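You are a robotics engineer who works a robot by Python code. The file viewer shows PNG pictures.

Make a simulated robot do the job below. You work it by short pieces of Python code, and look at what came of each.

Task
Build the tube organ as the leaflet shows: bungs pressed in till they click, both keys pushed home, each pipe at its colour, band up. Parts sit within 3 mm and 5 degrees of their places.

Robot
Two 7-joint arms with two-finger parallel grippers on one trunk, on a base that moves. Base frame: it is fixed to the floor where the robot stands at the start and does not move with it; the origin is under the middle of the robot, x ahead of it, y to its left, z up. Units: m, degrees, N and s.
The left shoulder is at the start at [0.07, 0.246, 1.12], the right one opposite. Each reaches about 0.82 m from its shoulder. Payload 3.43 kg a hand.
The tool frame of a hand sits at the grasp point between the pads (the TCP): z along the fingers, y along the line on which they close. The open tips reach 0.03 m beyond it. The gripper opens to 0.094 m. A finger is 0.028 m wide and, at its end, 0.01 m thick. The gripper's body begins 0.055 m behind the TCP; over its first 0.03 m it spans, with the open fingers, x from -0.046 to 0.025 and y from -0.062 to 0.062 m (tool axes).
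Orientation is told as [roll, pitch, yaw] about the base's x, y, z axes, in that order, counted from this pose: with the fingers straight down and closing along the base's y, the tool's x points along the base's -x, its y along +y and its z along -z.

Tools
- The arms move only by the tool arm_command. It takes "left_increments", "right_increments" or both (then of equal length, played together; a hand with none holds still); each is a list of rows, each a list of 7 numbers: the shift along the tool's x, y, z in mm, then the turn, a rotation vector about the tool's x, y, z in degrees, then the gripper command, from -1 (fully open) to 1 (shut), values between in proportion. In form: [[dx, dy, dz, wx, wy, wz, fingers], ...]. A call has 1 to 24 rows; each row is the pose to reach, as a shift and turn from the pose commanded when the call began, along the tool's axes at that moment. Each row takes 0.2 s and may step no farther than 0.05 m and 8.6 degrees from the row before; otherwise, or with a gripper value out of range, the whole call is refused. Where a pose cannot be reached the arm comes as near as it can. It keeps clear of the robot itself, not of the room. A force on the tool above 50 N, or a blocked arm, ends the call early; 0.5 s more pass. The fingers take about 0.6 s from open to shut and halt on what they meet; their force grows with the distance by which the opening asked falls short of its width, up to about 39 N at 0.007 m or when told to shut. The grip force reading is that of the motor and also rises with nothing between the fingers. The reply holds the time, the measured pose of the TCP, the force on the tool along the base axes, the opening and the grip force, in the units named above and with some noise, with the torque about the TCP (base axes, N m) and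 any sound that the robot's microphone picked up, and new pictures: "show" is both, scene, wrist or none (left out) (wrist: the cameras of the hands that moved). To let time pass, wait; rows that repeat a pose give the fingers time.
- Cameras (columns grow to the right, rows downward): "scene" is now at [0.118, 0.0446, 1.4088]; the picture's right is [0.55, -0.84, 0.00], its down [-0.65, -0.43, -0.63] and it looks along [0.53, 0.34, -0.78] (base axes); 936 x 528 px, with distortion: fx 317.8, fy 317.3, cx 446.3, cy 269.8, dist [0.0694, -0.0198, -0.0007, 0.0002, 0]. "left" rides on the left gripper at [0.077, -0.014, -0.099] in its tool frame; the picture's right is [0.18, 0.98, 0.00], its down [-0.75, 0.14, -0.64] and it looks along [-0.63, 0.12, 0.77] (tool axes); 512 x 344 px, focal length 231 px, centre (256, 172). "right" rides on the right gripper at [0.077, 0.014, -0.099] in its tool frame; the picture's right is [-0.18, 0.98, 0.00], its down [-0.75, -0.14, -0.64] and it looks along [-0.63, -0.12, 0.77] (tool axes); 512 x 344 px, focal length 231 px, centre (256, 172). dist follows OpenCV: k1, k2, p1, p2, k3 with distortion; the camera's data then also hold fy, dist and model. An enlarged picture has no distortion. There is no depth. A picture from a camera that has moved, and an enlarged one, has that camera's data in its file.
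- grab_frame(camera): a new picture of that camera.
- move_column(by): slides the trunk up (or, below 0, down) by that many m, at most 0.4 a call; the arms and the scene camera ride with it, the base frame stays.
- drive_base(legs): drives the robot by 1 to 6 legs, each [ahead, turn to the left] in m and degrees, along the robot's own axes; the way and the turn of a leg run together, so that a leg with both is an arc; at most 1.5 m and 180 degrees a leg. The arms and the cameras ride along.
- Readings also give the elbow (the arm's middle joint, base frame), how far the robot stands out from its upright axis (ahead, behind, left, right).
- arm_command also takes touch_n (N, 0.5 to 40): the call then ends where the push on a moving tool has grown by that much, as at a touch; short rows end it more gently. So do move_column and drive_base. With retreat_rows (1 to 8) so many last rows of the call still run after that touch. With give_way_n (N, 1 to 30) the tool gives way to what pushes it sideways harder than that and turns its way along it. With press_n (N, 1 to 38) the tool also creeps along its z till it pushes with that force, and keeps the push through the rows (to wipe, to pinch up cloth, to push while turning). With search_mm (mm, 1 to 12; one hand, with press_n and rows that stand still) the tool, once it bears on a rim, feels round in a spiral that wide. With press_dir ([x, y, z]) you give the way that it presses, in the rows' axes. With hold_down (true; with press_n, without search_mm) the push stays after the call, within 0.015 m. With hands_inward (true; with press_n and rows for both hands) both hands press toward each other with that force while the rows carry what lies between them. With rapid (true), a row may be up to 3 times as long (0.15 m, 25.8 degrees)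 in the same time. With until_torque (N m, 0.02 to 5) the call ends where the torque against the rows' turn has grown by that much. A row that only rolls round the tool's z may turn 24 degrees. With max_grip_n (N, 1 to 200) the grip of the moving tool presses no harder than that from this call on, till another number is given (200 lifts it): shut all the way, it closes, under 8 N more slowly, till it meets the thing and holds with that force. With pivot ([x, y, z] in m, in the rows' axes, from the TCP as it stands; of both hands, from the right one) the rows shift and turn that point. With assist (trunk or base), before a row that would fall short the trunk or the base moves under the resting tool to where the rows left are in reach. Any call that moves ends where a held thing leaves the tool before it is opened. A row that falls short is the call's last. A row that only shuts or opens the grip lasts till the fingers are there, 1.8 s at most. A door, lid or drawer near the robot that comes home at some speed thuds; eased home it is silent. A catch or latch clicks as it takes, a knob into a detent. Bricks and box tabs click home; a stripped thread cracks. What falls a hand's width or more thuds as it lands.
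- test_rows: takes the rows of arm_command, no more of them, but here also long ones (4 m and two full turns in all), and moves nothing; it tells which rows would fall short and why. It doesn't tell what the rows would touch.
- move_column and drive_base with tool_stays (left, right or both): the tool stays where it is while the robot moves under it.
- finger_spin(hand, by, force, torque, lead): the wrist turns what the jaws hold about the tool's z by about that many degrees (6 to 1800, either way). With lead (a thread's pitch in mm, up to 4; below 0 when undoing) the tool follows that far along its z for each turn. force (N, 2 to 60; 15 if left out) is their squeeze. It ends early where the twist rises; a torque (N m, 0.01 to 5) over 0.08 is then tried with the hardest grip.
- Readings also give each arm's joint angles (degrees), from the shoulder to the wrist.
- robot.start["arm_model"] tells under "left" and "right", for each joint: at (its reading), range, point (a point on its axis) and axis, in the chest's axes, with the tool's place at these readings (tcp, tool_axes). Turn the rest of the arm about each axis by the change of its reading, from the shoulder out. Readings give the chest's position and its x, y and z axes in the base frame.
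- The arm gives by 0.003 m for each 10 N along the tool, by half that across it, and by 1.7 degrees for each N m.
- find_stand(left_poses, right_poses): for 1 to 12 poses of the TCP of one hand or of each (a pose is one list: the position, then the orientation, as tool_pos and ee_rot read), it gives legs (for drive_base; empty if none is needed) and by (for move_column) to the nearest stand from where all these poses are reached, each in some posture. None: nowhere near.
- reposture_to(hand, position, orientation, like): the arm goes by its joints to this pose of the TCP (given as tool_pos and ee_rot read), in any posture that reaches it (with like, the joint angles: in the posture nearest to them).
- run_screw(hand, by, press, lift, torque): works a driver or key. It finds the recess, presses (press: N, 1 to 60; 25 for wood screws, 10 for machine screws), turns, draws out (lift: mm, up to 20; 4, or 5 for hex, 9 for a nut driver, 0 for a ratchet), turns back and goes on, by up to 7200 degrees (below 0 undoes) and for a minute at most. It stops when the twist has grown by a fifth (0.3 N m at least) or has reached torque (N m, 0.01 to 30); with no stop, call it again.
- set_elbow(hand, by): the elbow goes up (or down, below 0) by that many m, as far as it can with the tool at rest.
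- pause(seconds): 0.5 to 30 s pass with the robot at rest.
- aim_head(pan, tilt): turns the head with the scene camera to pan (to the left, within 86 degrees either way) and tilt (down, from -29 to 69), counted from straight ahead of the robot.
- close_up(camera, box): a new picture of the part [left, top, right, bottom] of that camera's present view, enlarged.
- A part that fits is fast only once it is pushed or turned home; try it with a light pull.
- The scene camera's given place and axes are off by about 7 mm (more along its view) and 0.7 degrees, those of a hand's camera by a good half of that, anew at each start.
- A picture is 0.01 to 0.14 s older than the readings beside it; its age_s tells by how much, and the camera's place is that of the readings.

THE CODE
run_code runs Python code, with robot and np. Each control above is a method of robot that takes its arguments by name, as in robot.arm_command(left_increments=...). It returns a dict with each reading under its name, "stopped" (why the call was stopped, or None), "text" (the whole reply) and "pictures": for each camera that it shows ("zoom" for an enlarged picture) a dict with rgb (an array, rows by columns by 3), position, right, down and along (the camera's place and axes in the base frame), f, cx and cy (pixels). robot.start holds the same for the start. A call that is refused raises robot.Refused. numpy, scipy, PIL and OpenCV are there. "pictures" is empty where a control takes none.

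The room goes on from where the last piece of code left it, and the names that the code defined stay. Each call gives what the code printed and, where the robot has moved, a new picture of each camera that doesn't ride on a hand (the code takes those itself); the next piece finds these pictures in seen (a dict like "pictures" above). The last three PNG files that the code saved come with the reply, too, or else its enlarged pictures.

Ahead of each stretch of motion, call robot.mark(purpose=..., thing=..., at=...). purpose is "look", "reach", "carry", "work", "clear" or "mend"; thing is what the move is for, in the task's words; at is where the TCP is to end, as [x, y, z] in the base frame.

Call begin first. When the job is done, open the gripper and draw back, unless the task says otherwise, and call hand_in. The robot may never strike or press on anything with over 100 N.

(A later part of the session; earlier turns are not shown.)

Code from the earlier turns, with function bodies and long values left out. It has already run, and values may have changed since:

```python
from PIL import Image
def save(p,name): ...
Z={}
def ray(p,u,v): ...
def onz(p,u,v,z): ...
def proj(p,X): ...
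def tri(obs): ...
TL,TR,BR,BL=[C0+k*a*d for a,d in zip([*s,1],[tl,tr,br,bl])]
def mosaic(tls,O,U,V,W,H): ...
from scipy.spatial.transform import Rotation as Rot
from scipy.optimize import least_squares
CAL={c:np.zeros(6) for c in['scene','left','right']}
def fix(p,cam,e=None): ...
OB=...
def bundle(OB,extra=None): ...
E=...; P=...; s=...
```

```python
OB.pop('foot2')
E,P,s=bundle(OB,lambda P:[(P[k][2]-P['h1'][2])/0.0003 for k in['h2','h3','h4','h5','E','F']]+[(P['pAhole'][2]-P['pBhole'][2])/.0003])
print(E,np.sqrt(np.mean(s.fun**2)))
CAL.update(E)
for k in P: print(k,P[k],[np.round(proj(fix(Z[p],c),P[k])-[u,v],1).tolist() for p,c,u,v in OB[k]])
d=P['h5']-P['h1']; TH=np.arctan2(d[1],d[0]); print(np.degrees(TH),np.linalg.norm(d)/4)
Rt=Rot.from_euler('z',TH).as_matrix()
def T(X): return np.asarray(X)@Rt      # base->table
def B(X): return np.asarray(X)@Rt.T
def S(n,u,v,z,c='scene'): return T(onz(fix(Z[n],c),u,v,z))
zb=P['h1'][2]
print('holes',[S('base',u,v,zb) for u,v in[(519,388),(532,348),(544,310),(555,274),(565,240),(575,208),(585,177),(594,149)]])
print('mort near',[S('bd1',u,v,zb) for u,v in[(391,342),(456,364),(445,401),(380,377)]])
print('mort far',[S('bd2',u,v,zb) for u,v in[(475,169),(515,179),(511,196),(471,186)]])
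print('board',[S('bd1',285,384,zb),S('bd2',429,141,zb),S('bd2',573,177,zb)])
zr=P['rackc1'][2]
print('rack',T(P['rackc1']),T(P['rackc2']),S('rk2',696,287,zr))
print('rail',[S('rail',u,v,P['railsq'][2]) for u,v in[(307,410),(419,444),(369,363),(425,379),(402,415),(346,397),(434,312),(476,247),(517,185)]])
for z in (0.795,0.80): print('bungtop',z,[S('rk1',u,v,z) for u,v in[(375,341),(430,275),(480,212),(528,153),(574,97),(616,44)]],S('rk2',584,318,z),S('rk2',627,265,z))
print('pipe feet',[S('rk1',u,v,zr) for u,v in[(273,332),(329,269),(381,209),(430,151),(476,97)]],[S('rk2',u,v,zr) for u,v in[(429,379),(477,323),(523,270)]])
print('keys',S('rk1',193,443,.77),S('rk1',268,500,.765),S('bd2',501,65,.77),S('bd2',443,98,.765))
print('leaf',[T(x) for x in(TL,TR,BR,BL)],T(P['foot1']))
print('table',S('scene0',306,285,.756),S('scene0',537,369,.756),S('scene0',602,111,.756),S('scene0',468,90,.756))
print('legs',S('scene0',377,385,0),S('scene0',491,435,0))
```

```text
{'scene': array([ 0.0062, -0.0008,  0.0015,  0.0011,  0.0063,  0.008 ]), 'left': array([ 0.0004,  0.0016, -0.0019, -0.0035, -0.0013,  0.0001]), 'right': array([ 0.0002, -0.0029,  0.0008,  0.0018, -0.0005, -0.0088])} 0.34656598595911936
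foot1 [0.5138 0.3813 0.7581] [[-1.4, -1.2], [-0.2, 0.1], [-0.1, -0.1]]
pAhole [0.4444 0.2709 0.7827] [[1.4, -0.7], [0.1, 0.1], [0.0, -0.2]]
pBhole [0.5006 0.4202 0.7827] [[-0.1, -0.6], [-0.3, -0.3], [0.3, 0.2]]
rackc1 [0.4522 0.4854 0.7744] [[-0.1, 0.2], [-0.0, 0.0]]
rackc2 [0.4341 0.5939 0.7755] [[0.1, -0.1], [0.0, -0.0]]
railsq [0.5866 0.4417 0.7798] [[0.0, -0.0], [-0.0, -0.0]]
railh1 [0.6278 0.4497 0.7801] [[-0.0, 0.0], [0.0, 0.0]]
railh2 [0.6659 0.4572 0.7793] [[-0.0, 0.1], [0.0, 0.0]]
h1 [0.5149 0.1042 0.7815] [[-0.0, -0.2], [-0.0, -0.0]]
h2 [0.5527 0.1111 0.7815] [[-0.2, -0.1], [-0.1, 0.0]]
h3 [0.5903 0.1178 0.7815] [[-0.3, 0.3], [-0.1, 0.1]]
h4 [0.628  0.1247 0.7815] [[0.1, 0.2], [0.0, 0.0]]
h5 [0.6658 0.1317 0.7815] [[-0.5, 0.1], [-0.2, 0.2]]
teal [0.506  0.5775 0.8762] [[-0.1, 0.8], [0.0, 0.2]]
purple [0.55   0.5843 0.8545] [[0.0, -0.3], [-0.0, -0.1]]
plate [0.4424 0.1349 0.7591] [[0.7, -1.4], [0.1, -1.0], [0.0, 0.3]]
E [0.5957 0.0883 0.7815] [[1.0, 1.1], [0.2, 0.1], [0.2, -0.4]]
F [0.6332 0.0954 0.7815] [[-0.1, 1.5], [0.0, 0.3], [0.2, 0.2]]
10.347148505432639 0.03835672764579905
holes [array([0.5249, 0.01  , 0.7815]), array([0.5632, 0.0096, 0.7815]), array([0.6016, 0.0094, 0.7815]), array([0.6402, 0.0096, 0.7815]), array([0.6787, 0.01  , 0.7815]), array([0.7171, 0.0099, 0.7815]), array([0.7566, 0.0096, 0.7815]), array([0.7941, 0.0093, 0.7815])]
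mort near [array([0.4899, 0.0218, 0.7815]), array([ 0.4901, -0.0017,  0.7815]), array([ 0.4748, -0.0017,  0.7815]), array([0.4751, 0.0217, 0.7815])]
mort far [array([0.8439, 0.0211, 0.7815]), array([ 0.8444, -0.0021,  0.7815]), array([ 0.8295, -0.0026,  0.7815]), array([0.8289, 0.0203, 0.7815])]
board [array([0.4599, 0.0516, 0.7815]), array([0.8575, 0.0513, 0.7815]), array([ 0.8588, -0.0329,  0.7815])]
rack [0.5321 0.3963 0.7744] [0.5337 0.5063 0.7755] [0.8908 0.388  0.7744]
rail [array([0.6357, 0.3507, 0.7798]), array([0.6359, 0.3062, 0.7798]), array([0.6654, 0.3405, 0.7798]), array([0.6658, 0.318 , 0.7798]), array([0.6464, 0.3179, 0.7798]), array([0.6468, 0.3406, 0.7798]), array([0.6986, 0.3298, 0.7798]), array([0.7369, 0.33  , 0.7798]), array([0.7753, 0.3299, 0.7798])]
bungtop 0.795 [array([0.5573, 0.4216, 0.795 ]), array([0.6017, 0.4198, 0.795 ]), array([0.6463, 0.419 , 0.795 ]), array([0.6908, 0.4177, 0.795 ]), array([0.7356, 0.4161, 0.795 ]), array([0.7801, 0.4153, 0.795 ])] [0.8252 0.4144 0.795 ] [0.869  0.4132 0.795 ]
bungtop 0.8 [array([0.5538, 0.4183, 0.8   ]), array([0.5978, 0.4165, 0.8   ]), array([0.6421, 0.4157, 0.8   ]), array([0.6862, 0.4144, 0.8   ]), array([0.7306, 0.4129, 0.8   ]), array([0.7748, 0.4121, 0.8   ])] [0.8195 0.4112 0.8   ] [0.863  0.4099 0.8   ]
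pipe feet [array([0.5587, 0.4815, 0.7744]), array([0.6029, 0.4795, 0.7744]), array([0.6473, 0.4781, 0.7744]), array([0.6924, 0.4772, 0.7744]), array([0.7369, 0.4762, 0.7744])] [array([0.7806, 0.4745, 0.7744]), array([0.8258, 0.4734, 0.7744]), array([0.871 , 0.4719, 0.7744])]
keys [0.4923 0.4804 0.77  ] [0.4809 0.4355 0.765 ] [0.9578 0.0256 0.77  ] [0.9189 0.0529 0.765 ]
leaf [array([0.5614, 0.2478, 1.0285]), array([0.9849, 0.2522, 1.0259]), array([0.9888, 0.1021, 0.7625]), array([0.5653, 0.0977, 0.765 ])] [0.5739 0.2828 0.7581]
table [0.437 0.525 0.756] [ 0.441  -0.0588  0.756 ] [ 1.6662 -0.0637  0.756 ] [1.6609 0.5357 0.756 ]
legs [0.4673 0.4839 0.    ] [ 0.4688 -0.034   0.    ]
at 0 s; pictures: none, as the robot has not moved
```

```python
R0=np.diag([-1.,1,-1])
def e2R(e): return Rot.from_euler('xyz',e,degrees=True).as_matrix()@R0
def R2e(R): return Rot.from_matrix(R@R0).as_euler('xyz',degrees=True)
def OR(yaw,tilt=0):
    # table frame. yaw 0: camera (tool +x) toward -u ; tilt>0: hand body leans toward its camera side
    return Rt@Rot.from_euler('z',yaw,degrees=True).as_matrix()@Rot.from_euler('y',-tilt,degrees=True).as_matrix()@R0
print(T(OR(90,12).T),T(OR(0,20).T))
def pose(p,R): return [*map(float,B(p)),*map(float,R2e(R))]
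sets={
 'all':[pose([.557,.42,.815],OR(90,12)),pose([.869,.413,.815],OR(90,12)),pose([.525,.01,.82],OR(90,12)),pose([.794,.01,.82],OR(90,12)),
   pose([.871,.472,.87],OR(0,0)),pose([.871,.472,.95],OR(0,0)),pose([.833,.33,.80],OR(0,0)),pose([.837,.01,.83],OR(90,45))]}
for k,v in sets.items():
    print(k,'R',robot.find_stand(right_poses=v)['text'])
    print(k,'L',robot.find_stand(left_poses=v)['text'])
for u in (.8,.9,1.0,1.1):
    print(u,robot.find_stand(right_poses=[pose([u,.2,.82],OR(0,0))])['text'])
print(robot.find_stand(right_poses=[pose([.95,.03,.79],OR(55,0))]))
```

```text
[[-0.     -0.9781 -0.2079]
 [-1.      0.      0.    ]
 [ 0.      0.2079 -0.9781]] [[-0.9397 -0.     -0.342 ]
 [-0.      1.      0.    ]
 [ 0.342  -0.     -0.9397]]
all R legs: [[0.0, 53.1], [0.375, 0.0], [0.0, 6.9]]
by: 0.1
all L legs: [[0.0, 56.3], [0.2704, 0.0], [0.0, -116.3]]
by: 0.1
0.8 legs: [[0.0, 53.1], [0.375, 0.0], [0.0, -38.1]]
by: 0.0
0.9 legs: [[0.0, 53.1], [0.375, 0.0], [0.0, -23.1]]
by: -0.1
1.0 legs: [[0.0, 53.1], [0.375, 0.0], [0.0, 6.9]]
by: 0.0
1.1 legs: [[0.825, 0.0], [0.0, 60.0]]
by: 0.0
{'stopped': None, 'text': 'legs: [[0.0, 53.1], [0.375, 0.0], [0.0, 6.9]]\nby: 0.0', 'legs': [[0.0, 53.1], [0.375, 0.0], [0.0, 6.9]], 'by': 0.0, 'pictures': {}}
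at 0 s; pictures: scene
```

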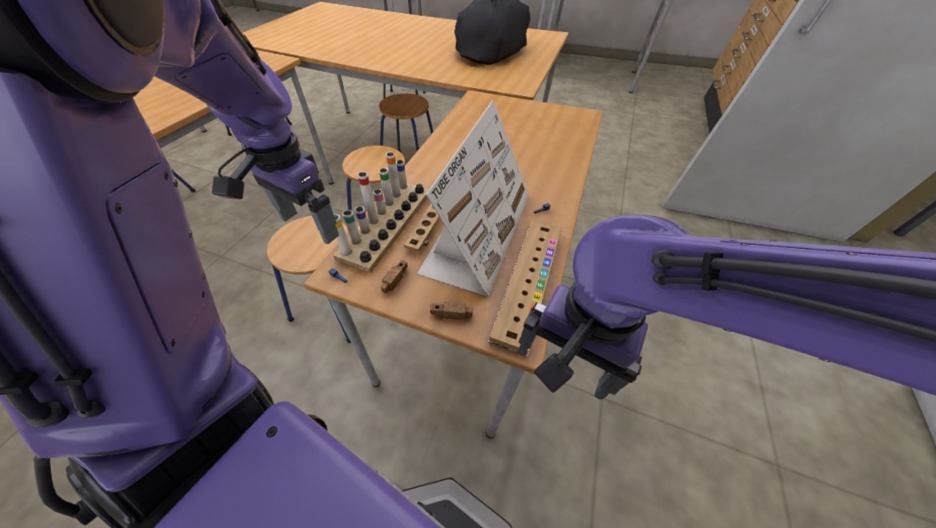

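```python
p=robot.close_up(camera='scene',box=[330,400,560,528])['pictures']['zoom']; Z['rb']=p; save(p,'rb.png')
for z in (0.1,0.2,0.3,0.4):
    print(z,[onz(fix(Z['scene0'],'scene'),u,v,z)[:2] for u,v in[(403,490),(451,478),(510,527)]])
AM=robot.start['arm_model']
def fk(h,q,full=False):
    m=AM[h]; Rm=np.eye(3); t=np.zeros(3); pts=[]; axs=[]
    for i in range(7):
        a=np.array(m['axis'][i]);a/=np.linalg.norm(a); p=np.array(m['point'][i])
        pts.append(Rm@p+t); axs.append(Rm@a)
        Ri=Rot.from_rotvec(a*np.radians(q[i]-m['at'][i])).as_matrix()
        t=t+Rm@(p-Ri@p); Rm=Rm@Ri
    pos=Rm@np.array(m['tcp'])+t; Rr=Rm@np.array(m['tool_axes']).T
    return (pos,Rr,np.array(pts),np.array(axs)) if full else (pos,Rr)
for q in ([0,0,0,0,0,0,0],[90,0,0,0,0,0,0],[45,0,0,90,0,0,0],[45,30,0,90,0,0,0]):
    a=fk('right',q,True); print(q,a[0],a[1][:,2],a[2][3],a[2][5])
```

```text
0.1 [array([0.1399, 0.2227]), array([0.2533, 0.105 ]), array([ 0.2477, -0.1162])]
0.2 [array([0.1385, 0.2087]), array([0.2434, 0.1001]), array([ 0.2382, -0.1043])]
0.3 [array([0.1372, 0.1948]), array([0.2334, 0.0951]), array([ 0.2286, -0.0923])]
0.4 [array([0.1359, 0.1808]), array([0.2234, 0.0902]), array([ 0.219 , -0.0804])]
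[0, 0, 0, 0, 0, 0, 0] [ 0.07   -0.2463 -0.8138] [ 0.      0.0002 -1.    ] [ 0.0403 -0.2464 -0.2894] [ 0.07   -0.2463 -0.6238]
[90, 0, 0, 0, 0, 0, 0] [ 0.8838 -0.2464  0.0002] [1.     0.0001 0.    ] [ 0.3594 -0.2464 -0.0295] [ 0.6938 -0.2464  0.0002]
[45, 0, 0, 90, 0, 0, 0] [-0.0962 -0.2464 -0.6173] [-0.7071  0.     -0.7071] [ 0.2536 -0.2464 -0.2255] [ 0.0382 -0.2464 -0.483 ]
[45, 30, 0, 90, 0, 0, 0] [-0.1264 -0.406  -0.5871] [-0.7071  0.0001 -0.7071] [ 0.2262 -0.3912 -0.1981] [ 0.0079 -0.406  -0.4528]
at 0 s; pictures: rb.png
```

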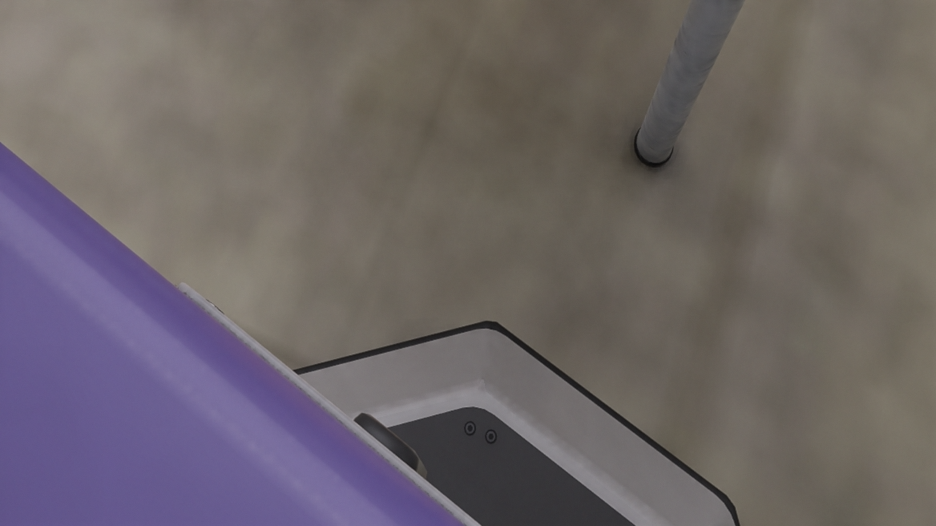

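```python
RNG={h:np.array(AM[h]['range']) for h in AM}
def ik(h,pos,Rr,q0,it=60,qref=None):
    q=np.array(q0,float)
    for k in range(it):
        p,Rc,pts,axs=fk(h,q,True)
        e=np.r_[pos-p,Rot.from_matrix(Rr@Rc.T).as_rotvec()*0.2]
        if np.linalg.norm(e)<2e-4: break
        J=np.vstack([np.cross(axs,p-pts).T,axs.T*0.2])
        dq=J.T@np.linalg.solve(J@J.T+1e-4*np.eye(6),e); dq=np.degrees(dq); m=np.abs(dq).max()
        if m>15: dq*=15/m
        q=np.clip(q+dq,RNG[h][:,0],RNG[h][:,1])
    return q,np.linalg.norm(e)
tasks={'bungN':([.557,.42,.815],OR(90,12)),'bungF':([.869,.413,.815],OR(90,12)),'holeN':([.525,.005,.82],OR(90,12)),'holeF':([.794,.005,.82],OR(90,12)),
'blue':([.871,.472,.87],OR(30,15)),'orange':([.826,.473,.92],OR(30,10)),'yellow':([.559,.48,.9],OR(0,0)),'rail':([.833,.33,.80],OR(0,0)),'redP':([.525,.01,.95],OR(0,0)),
'postF':([.837,-.005,.84],OR(90,45)),'postN':([.4825,-.005,.84],OR(90,45)),'postA':([.485,.16,.79],OR(-80,35)),'postB':([.53,.32,.79],OR(180,30)),
'keyF':([.96,.02,.785],OR(55,20)),'keyN':([.49,.485,.785],OR(-100,20)),'over':([.68,.25,1.11],OR(90,12))}
Wr={k:np.array(p)-0.19*T(R[:,2]) for k,(p,R) in tasks.items()}
best=[]
for su in np.arange(.26,.44,.01):
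  for sv in np.arange(0,.3,.01):
    for sz in np.arange(1.06,1.27,.02):
      d=np.array([np.linalg.norm(w-[su,sv,sz]) for w in Wr.values()])
      best.append((min(d.min()-.25,.623-d.max()),su,sv,sz))
best.sort(reverse=True)
for b in best[:8]: print(np.round(b,3))
b=best[0]; print({k:round(float(np.linalg.norm(w-b[1:])),3) for k,w in Wr.items()})
for q4 in (2,20,40,120,130,144):
    a=fk('right',[0,0,0,q4,0,0,0],True); print(q4,np.linalg.norm(a[2][5]-a[2][1]))
```

```text
[0.007 0.43  0.25  1.2  ]
[0.006 0.43  0.24  1.2  ]
[0.004 0.43  0.24  1.22 ]
[0.004 0.42  0.24  1.2  ]
[0.003 0.43  0.26  1.2  ]
[0.003 0.43  0.23  1.22 ]
[0.001 0.43  0.22  1.24 ]
[0.001 0.42  0.23  1.2  ]
{'bungN': 0.27, 'bungF': 0.498, 'holeN': 0.357, 'holeF': 0.501, 'blue': 0.468, 'orange': 0.432, 'yellow': 0.286, 'rail': 0.461, 'redP': 0.265, 'postF': 0.607, 'postN': 0.453, 'postA': 0.257, 'postB': 0.321, 'keyF': 0.616, 'keyN': 0.388, 'over': 0.271}
2 0.6248958002344613
20 0.6248234889747202
40 0.6068052744229683
120 0.3654147105116934
130 0.3200436989333356
144 0.2528496150277577
at 0 s; pictures: none, as the robot has not moved
```

```python
print('stool',S('scene0',305,245,0.45),S('scene0',268,250,0.45))
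robot.mark(purpose='look',thing='room to the left, before driving to the table',at=[0.358,0.0035,1.008])
r=robot.aim_head(pan=85,tilt=40); Z['sL']=r['pictures']['scene']; print(r['text'])
```

```text
stool [0.7471 0.8949 0.45  ] [0.6689 1.0106 0.45  ]
time_s: 1.6
left_tool_pos: [0.3502, 0.4711, 1.0368]
left_ee_rot: [-0.1, -0.1, 0.0]
left_force: [0.1, -0.6, -0.2]
left_wrist_torque: [-0.05, 0.0, -0.02]
left_opening: 0.0939
left_gripper_force: 0.0
left_joint angles: [164.8, -4.3, -44.5, 117.9, 34.3, -64.7, -35.1]
left_elbow: [0.1637, 0.2457, 1.3957]
right_tool_pos: [0.3578, 0.0035, 1.008]
right_ee_rot: [-0.1, 0.0, 0.1]
right_force: [-0.5, 0.1, 0.1]
right_wrist_torque: [0.02, -0.04, 0.02]
right_opening: 0.094
right_gripper_force: 0.0
right_joint angles: [160.0, -1.3, 45.2, 114.5, -0.8, -60.1, 70.5]
right_elbow: [0.1895, -0.2193, 1.3827]
trunk travel left (down, up): [-0.7, 0.14]
robot x, y, heading: [-0.0014, 0.0004, -0.2]
stands out: [0.415, 0.272, 0.534, 0.312]
chest position: [-0.0005, -0.0002, 1.1188]
chest axes: [[1.0, 0.0, -0.0001], [0.0, 1.0, -0.0001], [0.0001, 0.0001, 1.0]]
head pan, tilt: [85.1, 40.0]
at 2 s; pictures: scene
```

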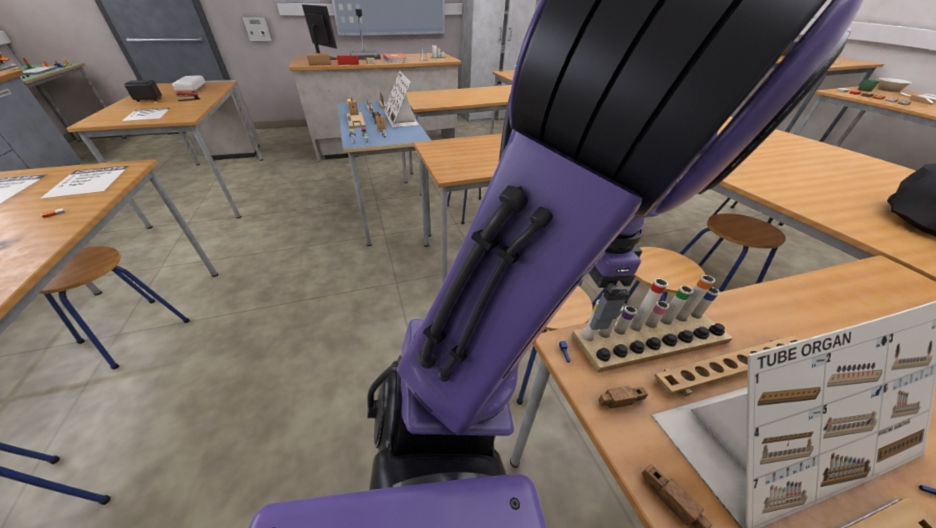

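```python
def arc(st,l):
    x,y,h=st; s,a=l; a=np.radians(a)
    c=s if abs(a)<1e-6 else 2*s/a*np.sin(a/2)
    return np.array([x+c*np.cos(h+a/2),y+c*np.sin(h+a/2),h+a])
st0=np.array([*T([-0.0014,0.0004,0])[:2],np.radians(-0.2)-TH]); goal=np.array([.196,.308,np.radians(30)])
s=least_squares(lambda x:arc(arc(st0,[0.06,x[0]]),[x[1],x[2]])-goal,[80,.3,-40]); legs=[[0.06,float(s.x[0])],[float(s.x[1]),float(s.x[2])]]; print(legs)
st=st0
for l in legs:
    for k in range(1,6):
        a=arc(st,[l[0]*k/5,l[1]*k/5]); c,sn=np.cos(a[2]),np.sin(a[2]); Rz=np.array([[c,-sn],[sn,c]])
        print(a[:2],round(np.degrees(a[2])),'leg',round(np.linalg.norm(a[:2]-[.467,.484]),3),'R',a[:2]+Rz@[.358,0],'L',a[:2]+Rz@[.35,.47])
    st=arc(st,l)
robot.mark(purpose='reach',thing='bungs: stand at the table end',at=list(B([.506,.487,1.088])))
r=robot.move_column(by=0.08); print(r['stopped'],r['chest position'])
r=robot.drive_base(legs=legs); print(r['stopped'],r['robot x, y, heading'])
r=robot.aim_head(pan=-40,tilt=57); print(r['text']); Z['s1']=r['pictures']['scene']
```

```text
[[0.06, 100.86556304868704], [0.33054334159166565, -60.3184145432544]]
[0.0106 0.0005] 10 leg 0.665 R [0.3636 0.0604] L [0.2771 0.5225]
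[0.0219 0.0046] 30 leg 0.654 R [0.3325 0.1825] L [0.092  0.5864]
[0.031  0.0122] 50 leg 0.642 R [0.2613 0.2864] L [-0.1038  0.5825]
[0.037  0.0226] 70 leg 0.631 R [0.1586 0.3593] L [-0.2862  0.5114]
[0.039  0.0343] 90 leg 0.621 R [0.037  0.3923] L [-0.4329  0.3817]
[0.0456 0.1   ] 78 leg 0.57 R [0.1185 0.4505] L [-0.3433  0.5383]
[0.0657 0.1628] 66 leg 0.514 R [0.2103 0.4904] L [-0.223   0.6728]
[0.0986 0.2201] 54 leg 0.453 R [0.3083 0.5102] L [-0.0772  0.7791]
[0.1426 0.2692] 42 leg 0.389 R [0.4084 0.509 ] L [0.0876 0.8526]
[0.196 0.308] 30 leg 0.323 R [0.506 0.487] L [0.2641 0.89  ]
None [0.0011, 0.0005, 1.1991]
None [0.1381, 0.3328, 40.9]
time_s: 13.4
left_tool_pos: [0.0935, 0.9191, 1.1172]
left_ee_rot: [0.0, 0.1, 40.7]
left_force: [-0.5, 0.4, 1.2]
left_wrist_torque: [-0.02, 0.02, -0.01]
left_opening: 0.0939
left_gripper_force: 0.0
left_joint angles: [164.9, -4.3, -44.5, 117.9, 34.1, -64.8, -35.0]
left_elbow: [0.1011, 0.6302, 1.4739]
right_tool_pos: [0.4054, 0.5698, 1.0868]
right_ee_rot: [-0.1, 0.0, 40.7]
right_force: [0.3, 0.4, 0.4]
right_wrist_torque: [0.0, 0.0, 0.01]
right_opening: 0.094
right_gripper_force: 0.1
right_joint angles: [160.0, -1.3, 45.2, 114.6, -0.8, -60.1, 70.5]
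right_elbow: [0.421, 0.2911, 1.4637]
trunk travel left (down, up): [-0.78, 0.06]
robot x, y, heading: [0.1381, 0.3328, 40.9]
stands out: [0.415, 0.272, 0.534, 0.312]
chest position: [0.1356, 0.3337, 1.1993]
chest axes: [[0.7585, 0.6517, -0.0001], [-0.6517, 0.7585, -0.0001], [0.0, 0.0002, 1.0]]
head pan, tilt: [-39.9, 57.0]
at 13 s; pictures: scene
```

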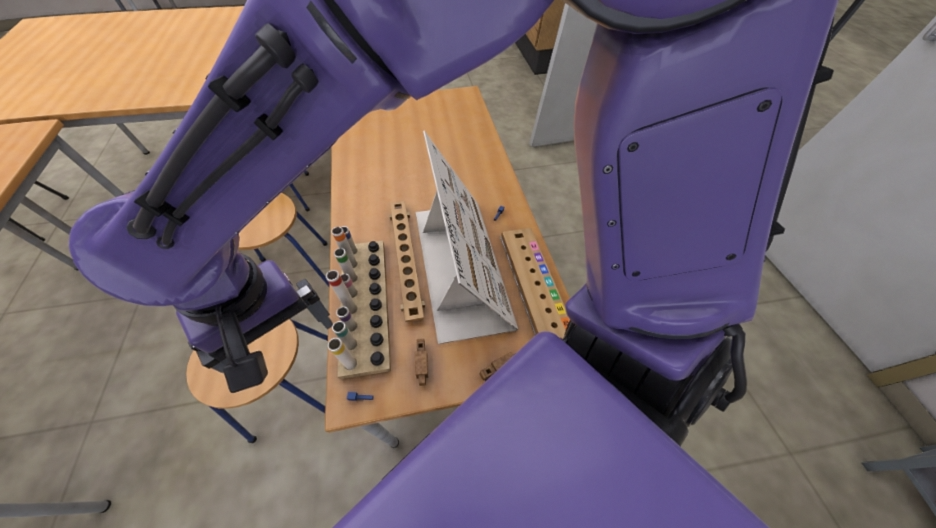

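```python
def zoom(n,c,b,sv=True):
    p=robot.close_up(camera=c,box=b)['pictures']['zoom']; Z[n]=p
    if sv: save(p,n+'.png')
    return p
zoom('a1','scene',[315,305,475,410]);zoom('a2','scene',[315,195,475,305]);zoom('a3','scene',[450,200,600,340])
print({k:v for k,v in Z['a1'].items() if k!='rgb'})
for k in P:
    print(k,[(n,np.round(proj(fix(Z[n],'scene'),P[k]),1).tolist()) for n in('a1','a2','a3') if (lambda q:0<q[0]<936 and 0<q[1]<526)(proj(fix(Z[n],'scene'),P[k]))])
```

```text
{'position': array([0.2481, 0.3674, 1.4804]), 'right': array([ 0.0133, -0.9999,  0.0002]), 'down': array([-0.8388, -0.0112, -0.5442]), 'along': array([ 0.5442,  0.0071, -0.8389]), 'f': 1608.1, 'cx': 723.9, 'cy': -176.6, 'age_s': 0.037}
foot1 [('a1', [680.7, 192.3])]
pAhole [('a1', [933.9, 328.8])]
pBhole [('a1', [592.4, 200.9])]
rackc1 [('a1', [439.0, 314.2])]
rackc2 [('a1', [181.9, 355.0])]
railsq [('a1', [556.5, 29.5]), ('a3', [51.6, 415.1])]
railh1 [('a2', [541.1, 479.9]), ('a3', [43.3, 358.5])]
railh2 [('a2', [531.7, 417.6]), ('a3', [35.8, 309.5])]
h1 [('a3', [597.3, 522.5])]
h2 [('a3', [574.9, 464.8])]
h3 [('a3', [554.0, 410.5])]
h4 [('a3', [534.0, 358.7])]
h5 [('a3', [514.7, 309.7])]
teal [('a1', [185.5, 105.4])]
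purple [('a1', [202.9, 29.6])]
plate []
E [('a3', [598.2, 402.9])]
F [('a3', [576.9, 352.1])]
at 13 s; pictures: a1.png, a2.png, a3.png
```

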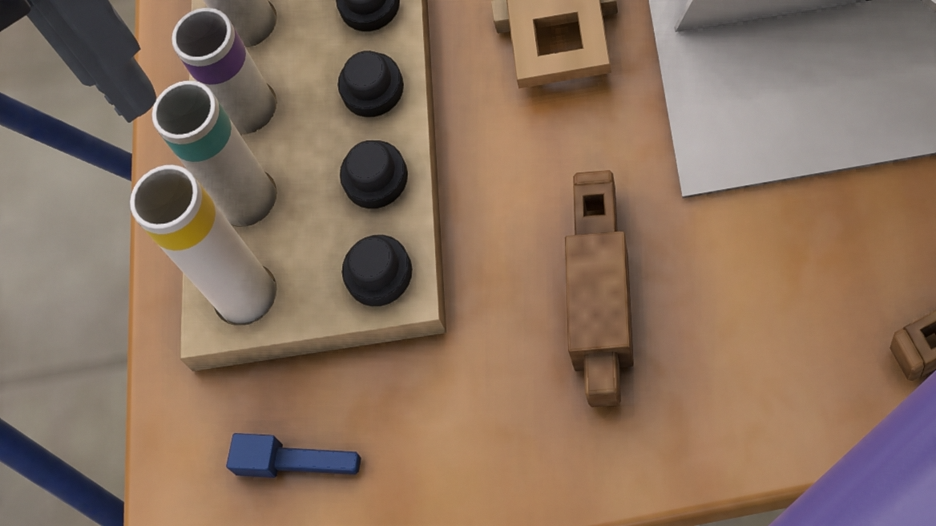

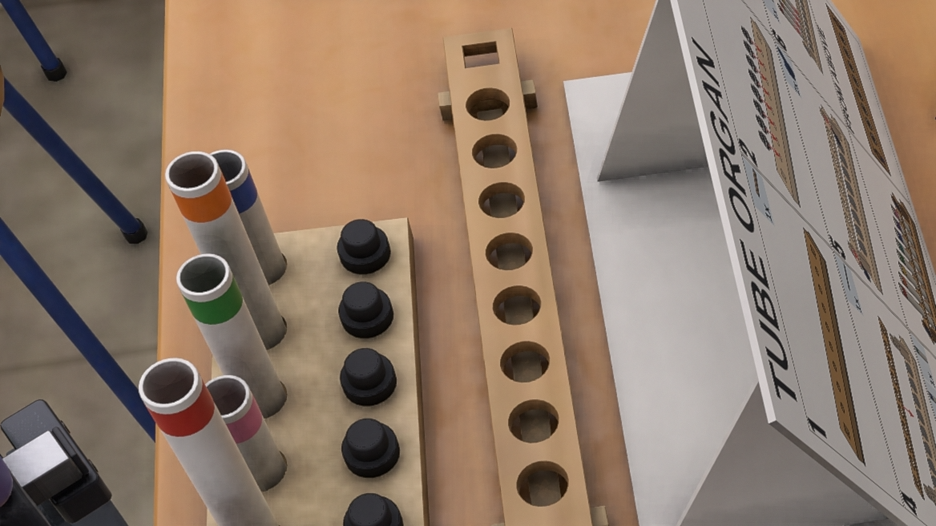

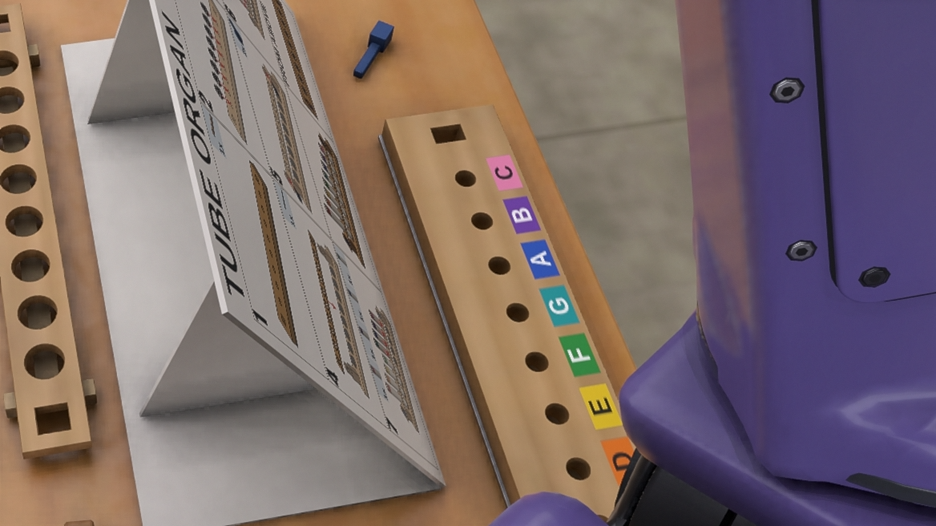

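```python
r=robot.grab_frame(camera='right'); Z['right1']=r['pictures']['right']
Image.fromarray(Z['right1']['rgb']).resize((1024,688),Image.LANCZOS).save('r.png')
zoom('Rz2','right',[150,60,300,160]);zoom('Rz3','right',[170,140,320,240])
```

```text
at 13 s; pictures: r.png, Rz2.png, Rz3.png
```

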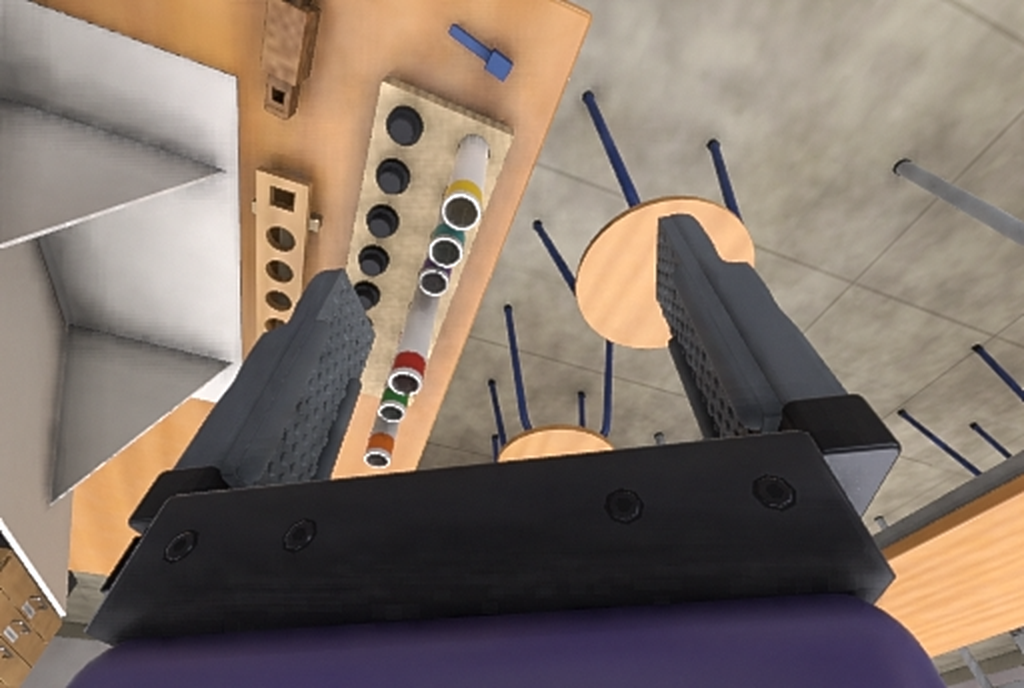

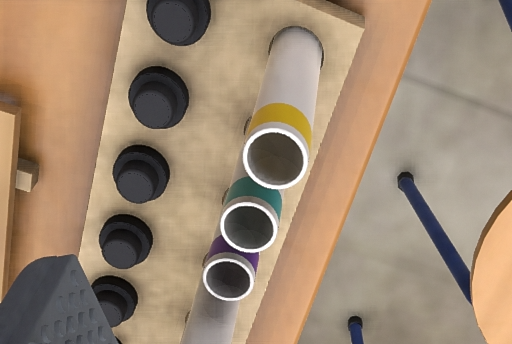

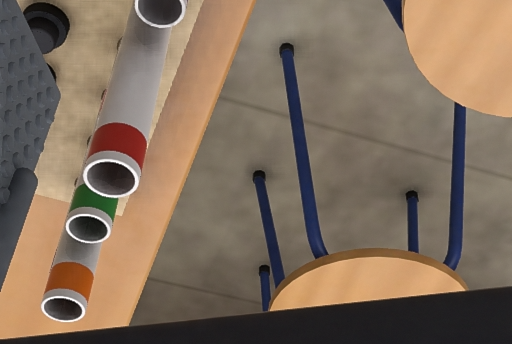

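```python
def add(n,*o): OB.setdefault(n,[]).extend(o)
add('foot1',('a1','scene',683,195),('right1','right',118.5,38))
add('pBhole',('a1','scene',594,205),('right1','right',139,48))
add('rackc1',('a1','scene',442,319),('right1','right',191.5,41))
add('rackc2',('a1','scene',180,358),('Rz2','right',364,25))
add('railsq',('a1','scene',557,33.5),('a3','scene',52.5,419),('right1','right',140.5,99))
add('railh1',('a2','scene',542,483.5),('a3','scene',44,362),('right1','right',140,119.5))
add('railh2',('a2','scene',533.5,421),('a3','scene',37,312.5),('right1','right',139.5,135.5))
add('h2',('a3','scene',578.5,468));add('h3',('a3','scene',557,413.5));add('h4',('a3','scene',537,361.5));add('h5',('a3','scene',517.5,312.5))
add('h6',('a3','scene',499.5,265.5),('bd2','scene',447.5,326.5));add('h7',('a3','scene',482,220.5),('bd2','scene',463,277.5));add('h8',('a3','scene',465.5,178),('bd2','scene',477,230.5))
add('E',('a3','scene',601.5,406));add('F',('a3','scene',579.5,355))
add('yellow',('a1','scene',165.5,199),('Rz2','right',275,156),('Lz1','left',367,246))
add('teal',('a1','scene',185.5,111),('Rz2','right',249,225.5));add('purple',('a1','scene',204,36),('Rz2','right',228.5,277))
add('red',('a2','scene',171,382),('Rz3','right',111,178),('rk2','scene',256.5,193))
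add('green',('a2','scene',205,274),('Rz3','right',88.5,228),('rk2','scene',393,166))
add('orange',('a2','scene',193,171),('Rz3','right',64,308),('rk2','scene',438,61))
add('blue',('a2','scene',225,167),('rk2','scene',502,110))
add('pink',('a2','scene',226,396),('rk2','scene',353.5,304))
add('b1',('a1','scene',373,264),('rk1','scene',375,341))
add('b2',('a1','scene',370,164),('rk1','scene',430,275),('Rz2','right',154,108))
add('b3',('a1','scene',367,71),('rk1','scene',480,212),('Rz2','right',137,184))
add('b4',('rk1','scene',528,153),('Rz2','right',121.5,252))
add('b5',('rk1','scene',574,97),('a2','scene',367,436))
add('b6',('rk1','scene',616,44),('a2','scene',365.5,365))
add('b7',('rk2','scene',584,318),('a2','scene',363,298))
add('b8',('rk2','scene',627,265),('a2','scene',361,234))
def ex(P): return [(P[k][2]-P['h1'][2])/0.0002 for k in['h2','h3','h4','h5','h6','h7','h8','E','F']]+[(P['pAhole'][2]-P['pBhole'][2])/.0003]+[(P[f'b{i}'][2]-P['b1'][2])/.0002 for i in range(2,9)]
E,P,s=bundle(OB,ex); CAL.update(E); print(E,np.sqrt(np.mean(s.fun**2)))
for k in P: print(k,T(P[k]),np.round([np.linalg.norm(proj(fix(Z[p],c),P[k])-[u,v]) for p,c,u,v in OB[k]],1))
zoom('bz','scene',[362,328,398,366]);
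zoom('kz','scene',[338,384,382,410]);
```

```text
{'scene': array([ 0.0086, -0.0041,  0.006 , -0.0003,  0.004 ,  0.0054]), 'left': array([-0.0018,  0.0036, -0.0019, -0.0028, -0.0039, -0.0027]), 'right': array([ 0.0023, -0.0022,  0.0016, -0.0036,  0.0021, -0.009 ])} 0.3741124908809907
foot1 [0.5729 0.2805 0.7643] [2.1 0.6 0.3 1.  0.4]
pAhole [0.4859 0.1854 0.7883] [1.6 0.1 0.3]
pBhole [0.5669 0.3209 0.7883] [1.1 0.5 0.4 0.2 0.5]
rackc1 [0.5316 0.3929 0.7792] [0.7 0.1 1.5 0.5]
rackc2 [0.5321 0.5012 0.782 ] [1.2 0.  3.9 0.5]
railsq [0.6533 0.3268 0.7864] [1.5 0.1 1.4 0.6 0.9]
railh1 [0.6949 0.3274 0.7865] [1.2 0.1 0.8 0.7 0.7]
railh2 [0.7331 0.3278 0.7858] [0.8 0.1 0.4 0.5 0.7]
h1 [0.5247 0.0112 0.7885] [0.3 0.1]
h2 [0.5627 0.0112 0.7884] [0.3 0.3 0.6]
h3 [0.6004 0.0112 0.7884] [0.1 0.2 0.2]
h4 [0.6382 0.0113 0.7885] [0.5 0.  0.3]
h5 [0.676  0.0116 0.7884] [0.3 0.2 0.1]
teal [0.6    0.4735 0.8801] [0.6 0.3 0.9 0.1]
purple [0.6429 0.4721 0.8591] [1.  0.7 0.3 0.5]
plate [0.4599 0.0536 0.766 ] [1.1 0.9 0.3]
E [ 0.6005 -0.0185  0.7885] [1.8 0.3 0.3 0.3]
F [ 0.638  -0.018   0.7885] [1.3 0.3 0.3 0.3]
h6 [0.714  0.0115 0.7885] [0.1 0.1]
h7 [0.7521 0.0115 0.7885] [0.3 0.4]
h8 [0.7901 0.0118 0.7885] [0.1 0.2]
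yellow [0.5553 0.4744 0.9023] [1.  0.5 0.4]
red [0.6884 0.4716 0.935 ] [0.5 0.2 1. ]
green [0.776  0.4695 0.8929] [0.7 0.1 0.9]
orange [0.82   0.4688 0.9163] [0.7 0.2 0.7]
blue [0.8616 0.466  0.8699] [0.8 1.4]
pink [0.7312 0.4699 0.854 ] [0.6 1. ]
b1 [0.5535 0.4166 0.8014] [1.7 3.1]
b2 [0.5987 0.4158 0.8014] [2.  0.9 0.4]
b3 [0.6423 0.4148 0.8014] [1.4 0.9 0.6]
b4 [0.6861 0.414  0.8014] [1.3 0.3]
b5 [0.7302 0.4123 0.8014] [1.  0.7]
b6 [0.7738 0.4111 0.8014] [1.1 0.6]
b7 [0.8177 0.4102 0.8014] [1.8 0.8]
b8 [0.8615 0.4091 0.8014] [1.  0.4]
at 13 s; pictures: bz.png, kz.png
```

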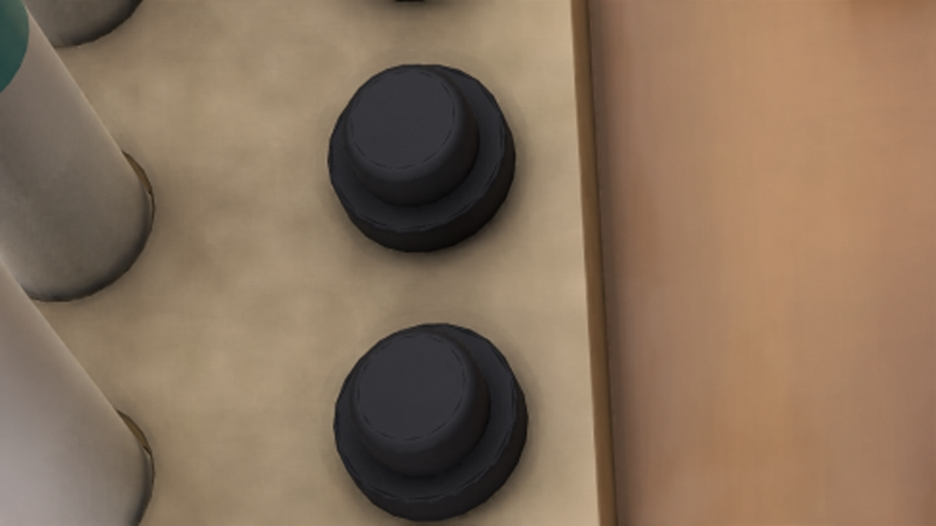

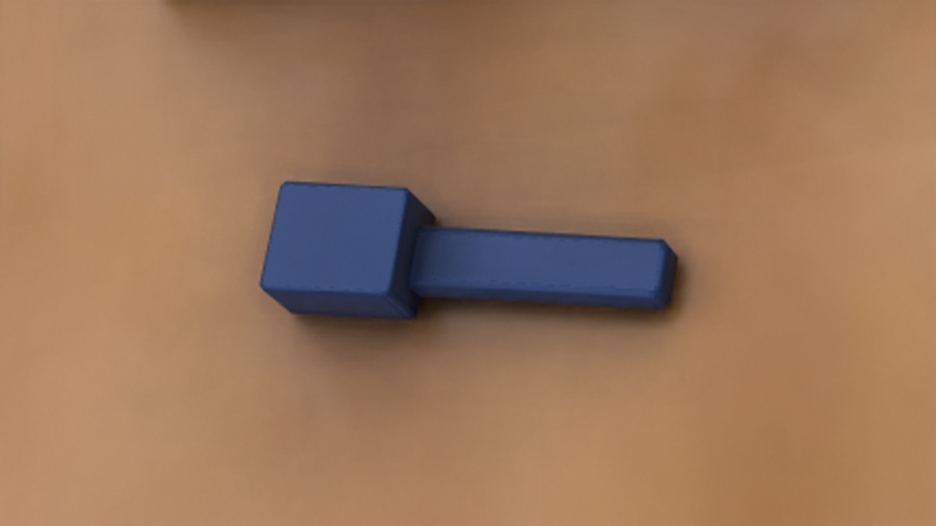

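```python
from scipy.spatial.transform import Slerp
LAST={'r':None}
def upd(r):
    if 'right_tool_pos' in r: LAST['r']=r
    return r
upd(robot.start); 
def cur(h='right'):
    r=LAST['r']; return T(r[h+'_tool_pos']),e2R(r[h+'_ee_rot'])
def G(o): return float(np.clip(1-2*o/0.094,-1,1))
GR={'g':-1.0}
def dense(wps,start=None,g0=None):
    # wps: (pos_table,R,grip or None,corner radius)
    p0,Rs=start or cur(); Ps=[np.array(p0)];Rs_=[Rs];gs=[GR['g'] if g0 is None else g0];rad=[0]
    for w in wps:
        Ps.append(np.array(w[0],float));Rs_.append(Rs_[-1] if w[1] is None else w[1]);gs.append(gs[-1] if w[2] is None else w[2]);rad.append(w[3] if len(w)>3 else 0)
    n=len(Ps); L=[np.linalg.norm(Ps[i+1]-Ps[i]) for i in range(n-1)]
    ss=np.linspace(0,n-1,200*(n-1)+1)
    lin=lambda s:np.array([np.interp(s,range(n),[p[k] for p in Ps]) for k in range(3)])
    X=lin(ss).T
    for i in range(1,n-1):
        if rad[i]>0:
            a=min(.5,rad[i]/max(L[i-1],1e-6));b=min(.5,rad[i]/max(L[i],1e-6))
            m=(ss>=i-a)&(ss<=i+b);t=np.where(ss[m]<i,(ss[m]-i+a)/a/2,.5+(ss[m]-i)/b/2)[:,None]
            X[m]=(1-t)**2*lin(i-a)+2*t*(1-t)*Ps[i]+t**2*lin(i+b)
    RR=Slerp(range(n),Rot.from_matrix(Rs_))(ss)
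    return X,RR,np.interp(ss,range(n),gs)
def plan(wps,step=.046,ang=8.,e0=.015,e1=.008,acc=.016,start=None,g0=None):
    X,RR,g=dense(wps,start,g0)
    d=np.maximum(np.linalg.norm(np.diff(X,axis=0),axis=1),np.degrees((RR[1:]*RR[:-1].inv()).magnitude())/ang*step)+1e-9
    s=np.r_[0,np.cumsum(d)]; sm=(s[1:]+s[:-1])/2
    v=np.minimum(step,np.minimum(np.sqrt(min(e0,step)**2+2*acc*sm),np.sqrt(min(e1,step)**2+2*acc*(s[-1]-sm))))
    t=np.r_[0,np.cumsum(d/v)]; N=max(1,int(np.ceil(t[-1]))); idx=np.interp(np.arange(1,N+1)/N*t[-1],t,np.arange(len(t)))
    sl=Slerp(np.arange(len(t)),RR)
    return [(np.array([np.interp(i,np.arange(len(t)),X[:,k]) for k in range(3)]),sl(min(i,len(t)-1)).as_matrix(),float(np.interp(i,np.arange(len(t)),g))) for i in idx]
def rows(pl,start=None):
    p0,Rs=start or cur()
    return [[*map(float,Rs.T@B(p-p0)*1000),*map(float,np.degrees(Rot.from_matrix(Rs.T@R).as_rotvec())),g] for p,R,g in pl]
def show(r):
    p,R=cur(); txt=[l for l in r['text'].split('\n') if not l.startswith(('left_','right_','trunk t','robot x','stands','chest','head pan','time_s'))]
    print('t',r['time_s'],'T',p,'z',T(R[:,2]),'F',T(r['right_force']).round(1),'op',r['right_opening'],'gf',r['right_gripper_force'],'q',r['right_joint angles'],'cz',r['chest position'][2],txt or '')
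def run(pl,**kw):
    while pl:
        n=len(pl) if len(pl)<=24 else int(np.ceil(len(pl)/np.ceil(len(pl)/24)))
        ch,pl=pl[:n],pl[n:]
        r=upd(robot.arm_command(right_increments=rows(ch),**kw)); GR['g']=ch[-1][2]; show(r)
        if r['stopped']: break
    return r
# clearance model
PIPES={k:T(P[k]) for k in['red','orange','yellow','green','teal','blue','purple','pink']}
def sdbox(X,c,h,Rm=np.eye(3)):
    q=np.abs((X-c)@Rm)-h; return np.linalg.norm(np.maximum(q,0),axis=-1)+np.minimum(q.max(-1),0)
Rleaf=Rot.from_euler('x',-29.5,degrees=True).as_matrix()
EXTRA={}
def sdf(X):
    o={'leaf':sdbox(X,[.773,.174,.897],[.215,.004,.154],Rleaf),'strut':np.minimum(sdbox(X,[.635,.21,.85],[.004,.05,.09]),sdbox(X,[.92,.21,.85],[.004,.05,.09])),'table':sdbox(X,[1.05,.235,.741],[.61,.295,.02])}
    for k,t in PIPES.items():
        dr=np.linalg.norm(X[:,:2]-t[:2],axis=1)-.0125; dz=X[:,2]-t[2]; o[k]=np.hypot(np.maximum(dr,0),np.maximum(dz,0))+np.minimum(np.maximum(dr,dz),0)
    for k,(c,h) in EXTRA.items(): o[k]=sdbox(X,c,h)
    return o
def boxpts(a,b,n=(4,7,3)): return np.stack(np.meshgrid(*[np.linspace(a[i],b[i],n[i]) for i in range(3)]),-1).reshape(-1,3)
def handpts(op):
    pts=[boxpts([-.046,-.062,-.115],[.025,.062,-.055],(6,12,4)),boxpts([.052,-.012,-.125],[.102,.04,-.075],(3,3,3))]
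    for s in(-1,1): pts+=[boxpts([-.014,s*op/2,0.005],[.014,s*(op/2+.01),.03],(3,2,3)),boxpts([-.014,s*op/2,-.055],[.014,s*(op/2+.018),.005],(3,2,5))]
    a=np.linspace(0,6.28,12)
    for z,rr in[(-.13,.045),(-.16,.058),(-.19,.06),(-.22,.055)]: pts.append(np.c_[rr*np.cos(a),rr*np.sin(a),np.full(12,z)])
    return np.vstack(pts)
def check(pl,held=None,q0=None,chest=None,skip=(),op=None,verbose=False):
    r=LAST['r']; q=np.array(r['right_joint angles'] if q0 is None else q0,float); Cp=np.array(r['chest position']); Ca=np.array(r['chest axes']).T
    if chest is not None: Cp=Cp+[0,0,chest]
    worst={};ds=[];err=0;qs=[]
    for i,(p,R,g) in enumerate(pl):
        H=handpts((1-g)*.047 if (op is None or g<G(op)) else op); H=H if held is None else np.vstack([H,held])
        X=p+T(H@R.T)
        q,e=ik('right',Ca.T@(B(p)-Cp),Ca.T@R,q); err=max(err,e); qs.append(q)
        _,_,pts,_=fk('right',q,True); ds.append(np.linalg.norm(pts[5]-pts[1])); W=T(pts@Ca.T+Cp)
        arm=np.vstack([np.linspace(W[3],W[5],8),np.linspace(W[1],W[3],6)])
        for tag,XX,rr in(('',X,0),('arm-',arm,.06)):
            for k,v in sdf(XX).items():
                if k in skip: continue
                if v.min()-rr<worst.get(tag+k,(9,))[0]: worst[tag+k]=(round(float(v.min()-rr),3),i)
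        if verbose: print(i,p,q.round(),round(ds[-1],3))
    print(len(pl),'rows; close:',{k:v for k,v in worst.items() if v[0]<.035},'d',round(min(ds),3),round(max(ds),3),'ikerr',round(err,4),'qend',q.round(),'maxdq',np.abs(np.diff(qs,axis=0)).max().round() if len(qs)>1 else 0)
    return q
def test(pl):
    k=max(1,int(np.ceil(len(pl)/24))); sub=pl[::-1][::k][::-1]
    return robot.test_rows(right_increments=rows(sub))['text']
# readings after the head turn
LAST['r']={'right_tool_pos':[0.4054,0.5698,1.0868],'right_ee_rot':[-0.1,0,40.7],'right_joint angles':[160.0,-1.3,45.2,114.6,-0.8,-60.1,70.5],'chest position':[0.1356,0.3337,1.1993],'chest axes':[[0.7585,0.6517,0],[-0.6517,0.7585,0],[0,0,1]]}
RB=OR(90,10); zt=T(RB[:,2])
def tcp(tip,R,d=.03): return np.array(tip)-d*T(R[:,2])
b1=T(P['b1']); g1=tcp([b1[0],b1[1],.791],RB); h1=tcp([.5247,.0112,.80],RB)
pl=plan([(g1+[0,0,.2],RB,G(.03),.06),(g1,RB,None)]); q=check(pl,chest=.06)
pl2=plan([(g1+[0,0,.05],RB,None,.03),([.63,.39,1.06],RB,None,.08),([.68,.25,1.14],RB,None,.08),([.66,.02,.93],RB,None,.08),(h1+[0,0,.035],RB,None,.02),(h1+[0,0,.02],RB,None)],start=(g1,RB),g0=G(.019))
check(pl2,q0=q,chest=.06,held=np.array([[0,0,.055]]),verbose=True)
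print(test(pl+pl2))
```

```text
14 rows; close: {'table': (0.028, 13), 'yellow': (0.015, 12), 'teal': (0.014, 13), 'purple': (0.034, 13)} d 0.318 0.397 ikerr 0.0013 qend [114. -23.  10. 113. -38.  12.  -3.] maxdq 13.0
0 [0.5535 0.4114 0.8423] [119. -21.  12. 116. -38.  10.  -2.] 0.384
1 [0.558  0.4102 0.8784] [126. -17.  15. 120. -39.   6.  -1.] 0.364
2 [0.5733 0.4059 0.9195] [132.  -8.  17. 124. -41.  -2.  -1.] 0.349
3 [0.5897 0.4013 0.9603] [138.   2.  19. 126. -40. -11.  -2.] 0.34
4 [0.6062 0.396  1.0009] [143.  10.  21. 126. -38. -22.  -3.] 0.336
5 [0.6229 0.3825 1.0393] [149.  18.  20. 127. -35. -31.  -5.] 0.333
6 [0.639  0.3581 1.0721] [155.  26.  18. 128. -32. -39.  -8.] 0.328
7 [0.6533 0.3248 1.0972] [163.  32.  13. 130. -31. -47. -11.] 0.322
8 [0.6656 0.2864 1.1146] [170.  40.   6. 131. -31. -54. -14.] 0.317
9 [0.6739 0.2435 1.1156] [170.  26.  -9. 132. -13. -46. -40.] 0.308
10 [0.6756 0.2039 1.0968] [170.  11. -20. 134.  13. -40. -73.] 0.302
11 [0.6731 0.1708 1.0677] [170.  14. -26. 135.  12. -34. -82.] 0.295
12 [0.6703 0.1383 1.038 ] [168.  20. -32. 135.   8. -28. -89.] 0.295
13 [0.6675 0.1057 1.0083] [165.  26. -37. 134.   4. -24. -95.] 0.301
14 [0.6645 0.0733 0.9786] [ 163.   32.  -42.  131.    1.  -20. -101.] 0.313
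15 [0.6535 0.0435 0.9481] [ 162.   39.  -47.  129.   -3.  -17. -106.] 0.324
16 [0.6281 0.0222 0.9194] [ 163.   45.  -53.  129.   -6.  -11. -112.] 0.324
17 [0.5916 0.0129 0.8969] [ 164.   50.  -59.  132.  -10.   -4. -117.] 0.313
18 [0.5535 0.009  0.8785] [ 167.   55.  -66.  134.  -15.    3. -122.] 0.302
19 [0.528  0.0063 0.8636] [ 169.   59.  -71.  134.  -19.    7. -125.] 0.299
20 [0.5247 0.006  0.8495] [ 167.   62.  -71.  133.  -19.    9. -126.] 0.308
21 rows; close: {'leaf': (0.029, 9), 'table': (0.027, 0), 'yellow': (0.015, 0), 'teal': (0.028, 0)} d 0.295 0.384 ikerr 0.0518 qend [ 167.   62.  -71.  133.  -19.    9. -126.] maxdq 33.0
every row is in reach
at 13 s; pictures: scene
```

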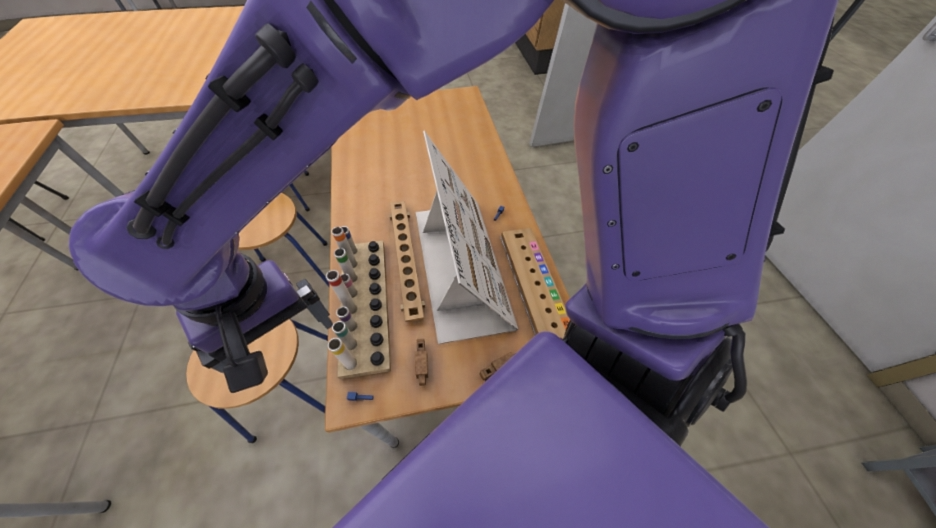

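```python
pl=plan([(g1+[0,-.005,.2],RB,G(.035),.06),(g1+[0,0,.045],RB,G(.03))]); check(pl)
robot.mark(purpose='reach',thing='bung 1',at=list(B(g1)))
r=run(pl)
def grab(n,c='right',sv=True):
    p=robot.grab_frame(camera=c)['pictures'][c]; Z[n]=p
    if sv: Image.fromarray(p['rgb']).resize((1024,688),Image.LANCZOS).save(n+'.png')
    return p
grab('w1'); zoom('w1z','right',[190,70,310,150])
for k in('b1','b2'): print(k,proj(fix(Z['w1z'],'right'),P[k]))
```

```text
13 rows; close: {'yellow': (0.03, 12)} d 0.306 0.383 ikerr 0.0001 qend [134. -10.  20. 126. -72.  -1.  34.] maxdq 11.0
t 16.7 T [0.5523 0.4105 0.8657] z [-0.0078  0.177  -0.9842] F [ 0.8 -0.9 -0.4] op 0.0301 gf 0.0 q [134.4, -10.4, 20.0, 125.9, -69.0, -0.9, 30.3] cz 1.199 ["right joints allow a turn about the tool's z of: [360.0, -290.0]"]
b1 [254.3651 160.1099]
b2 [  3.4996 197.787 ]
at 17 s; pictures: scene, w1.png, w1z.png
```

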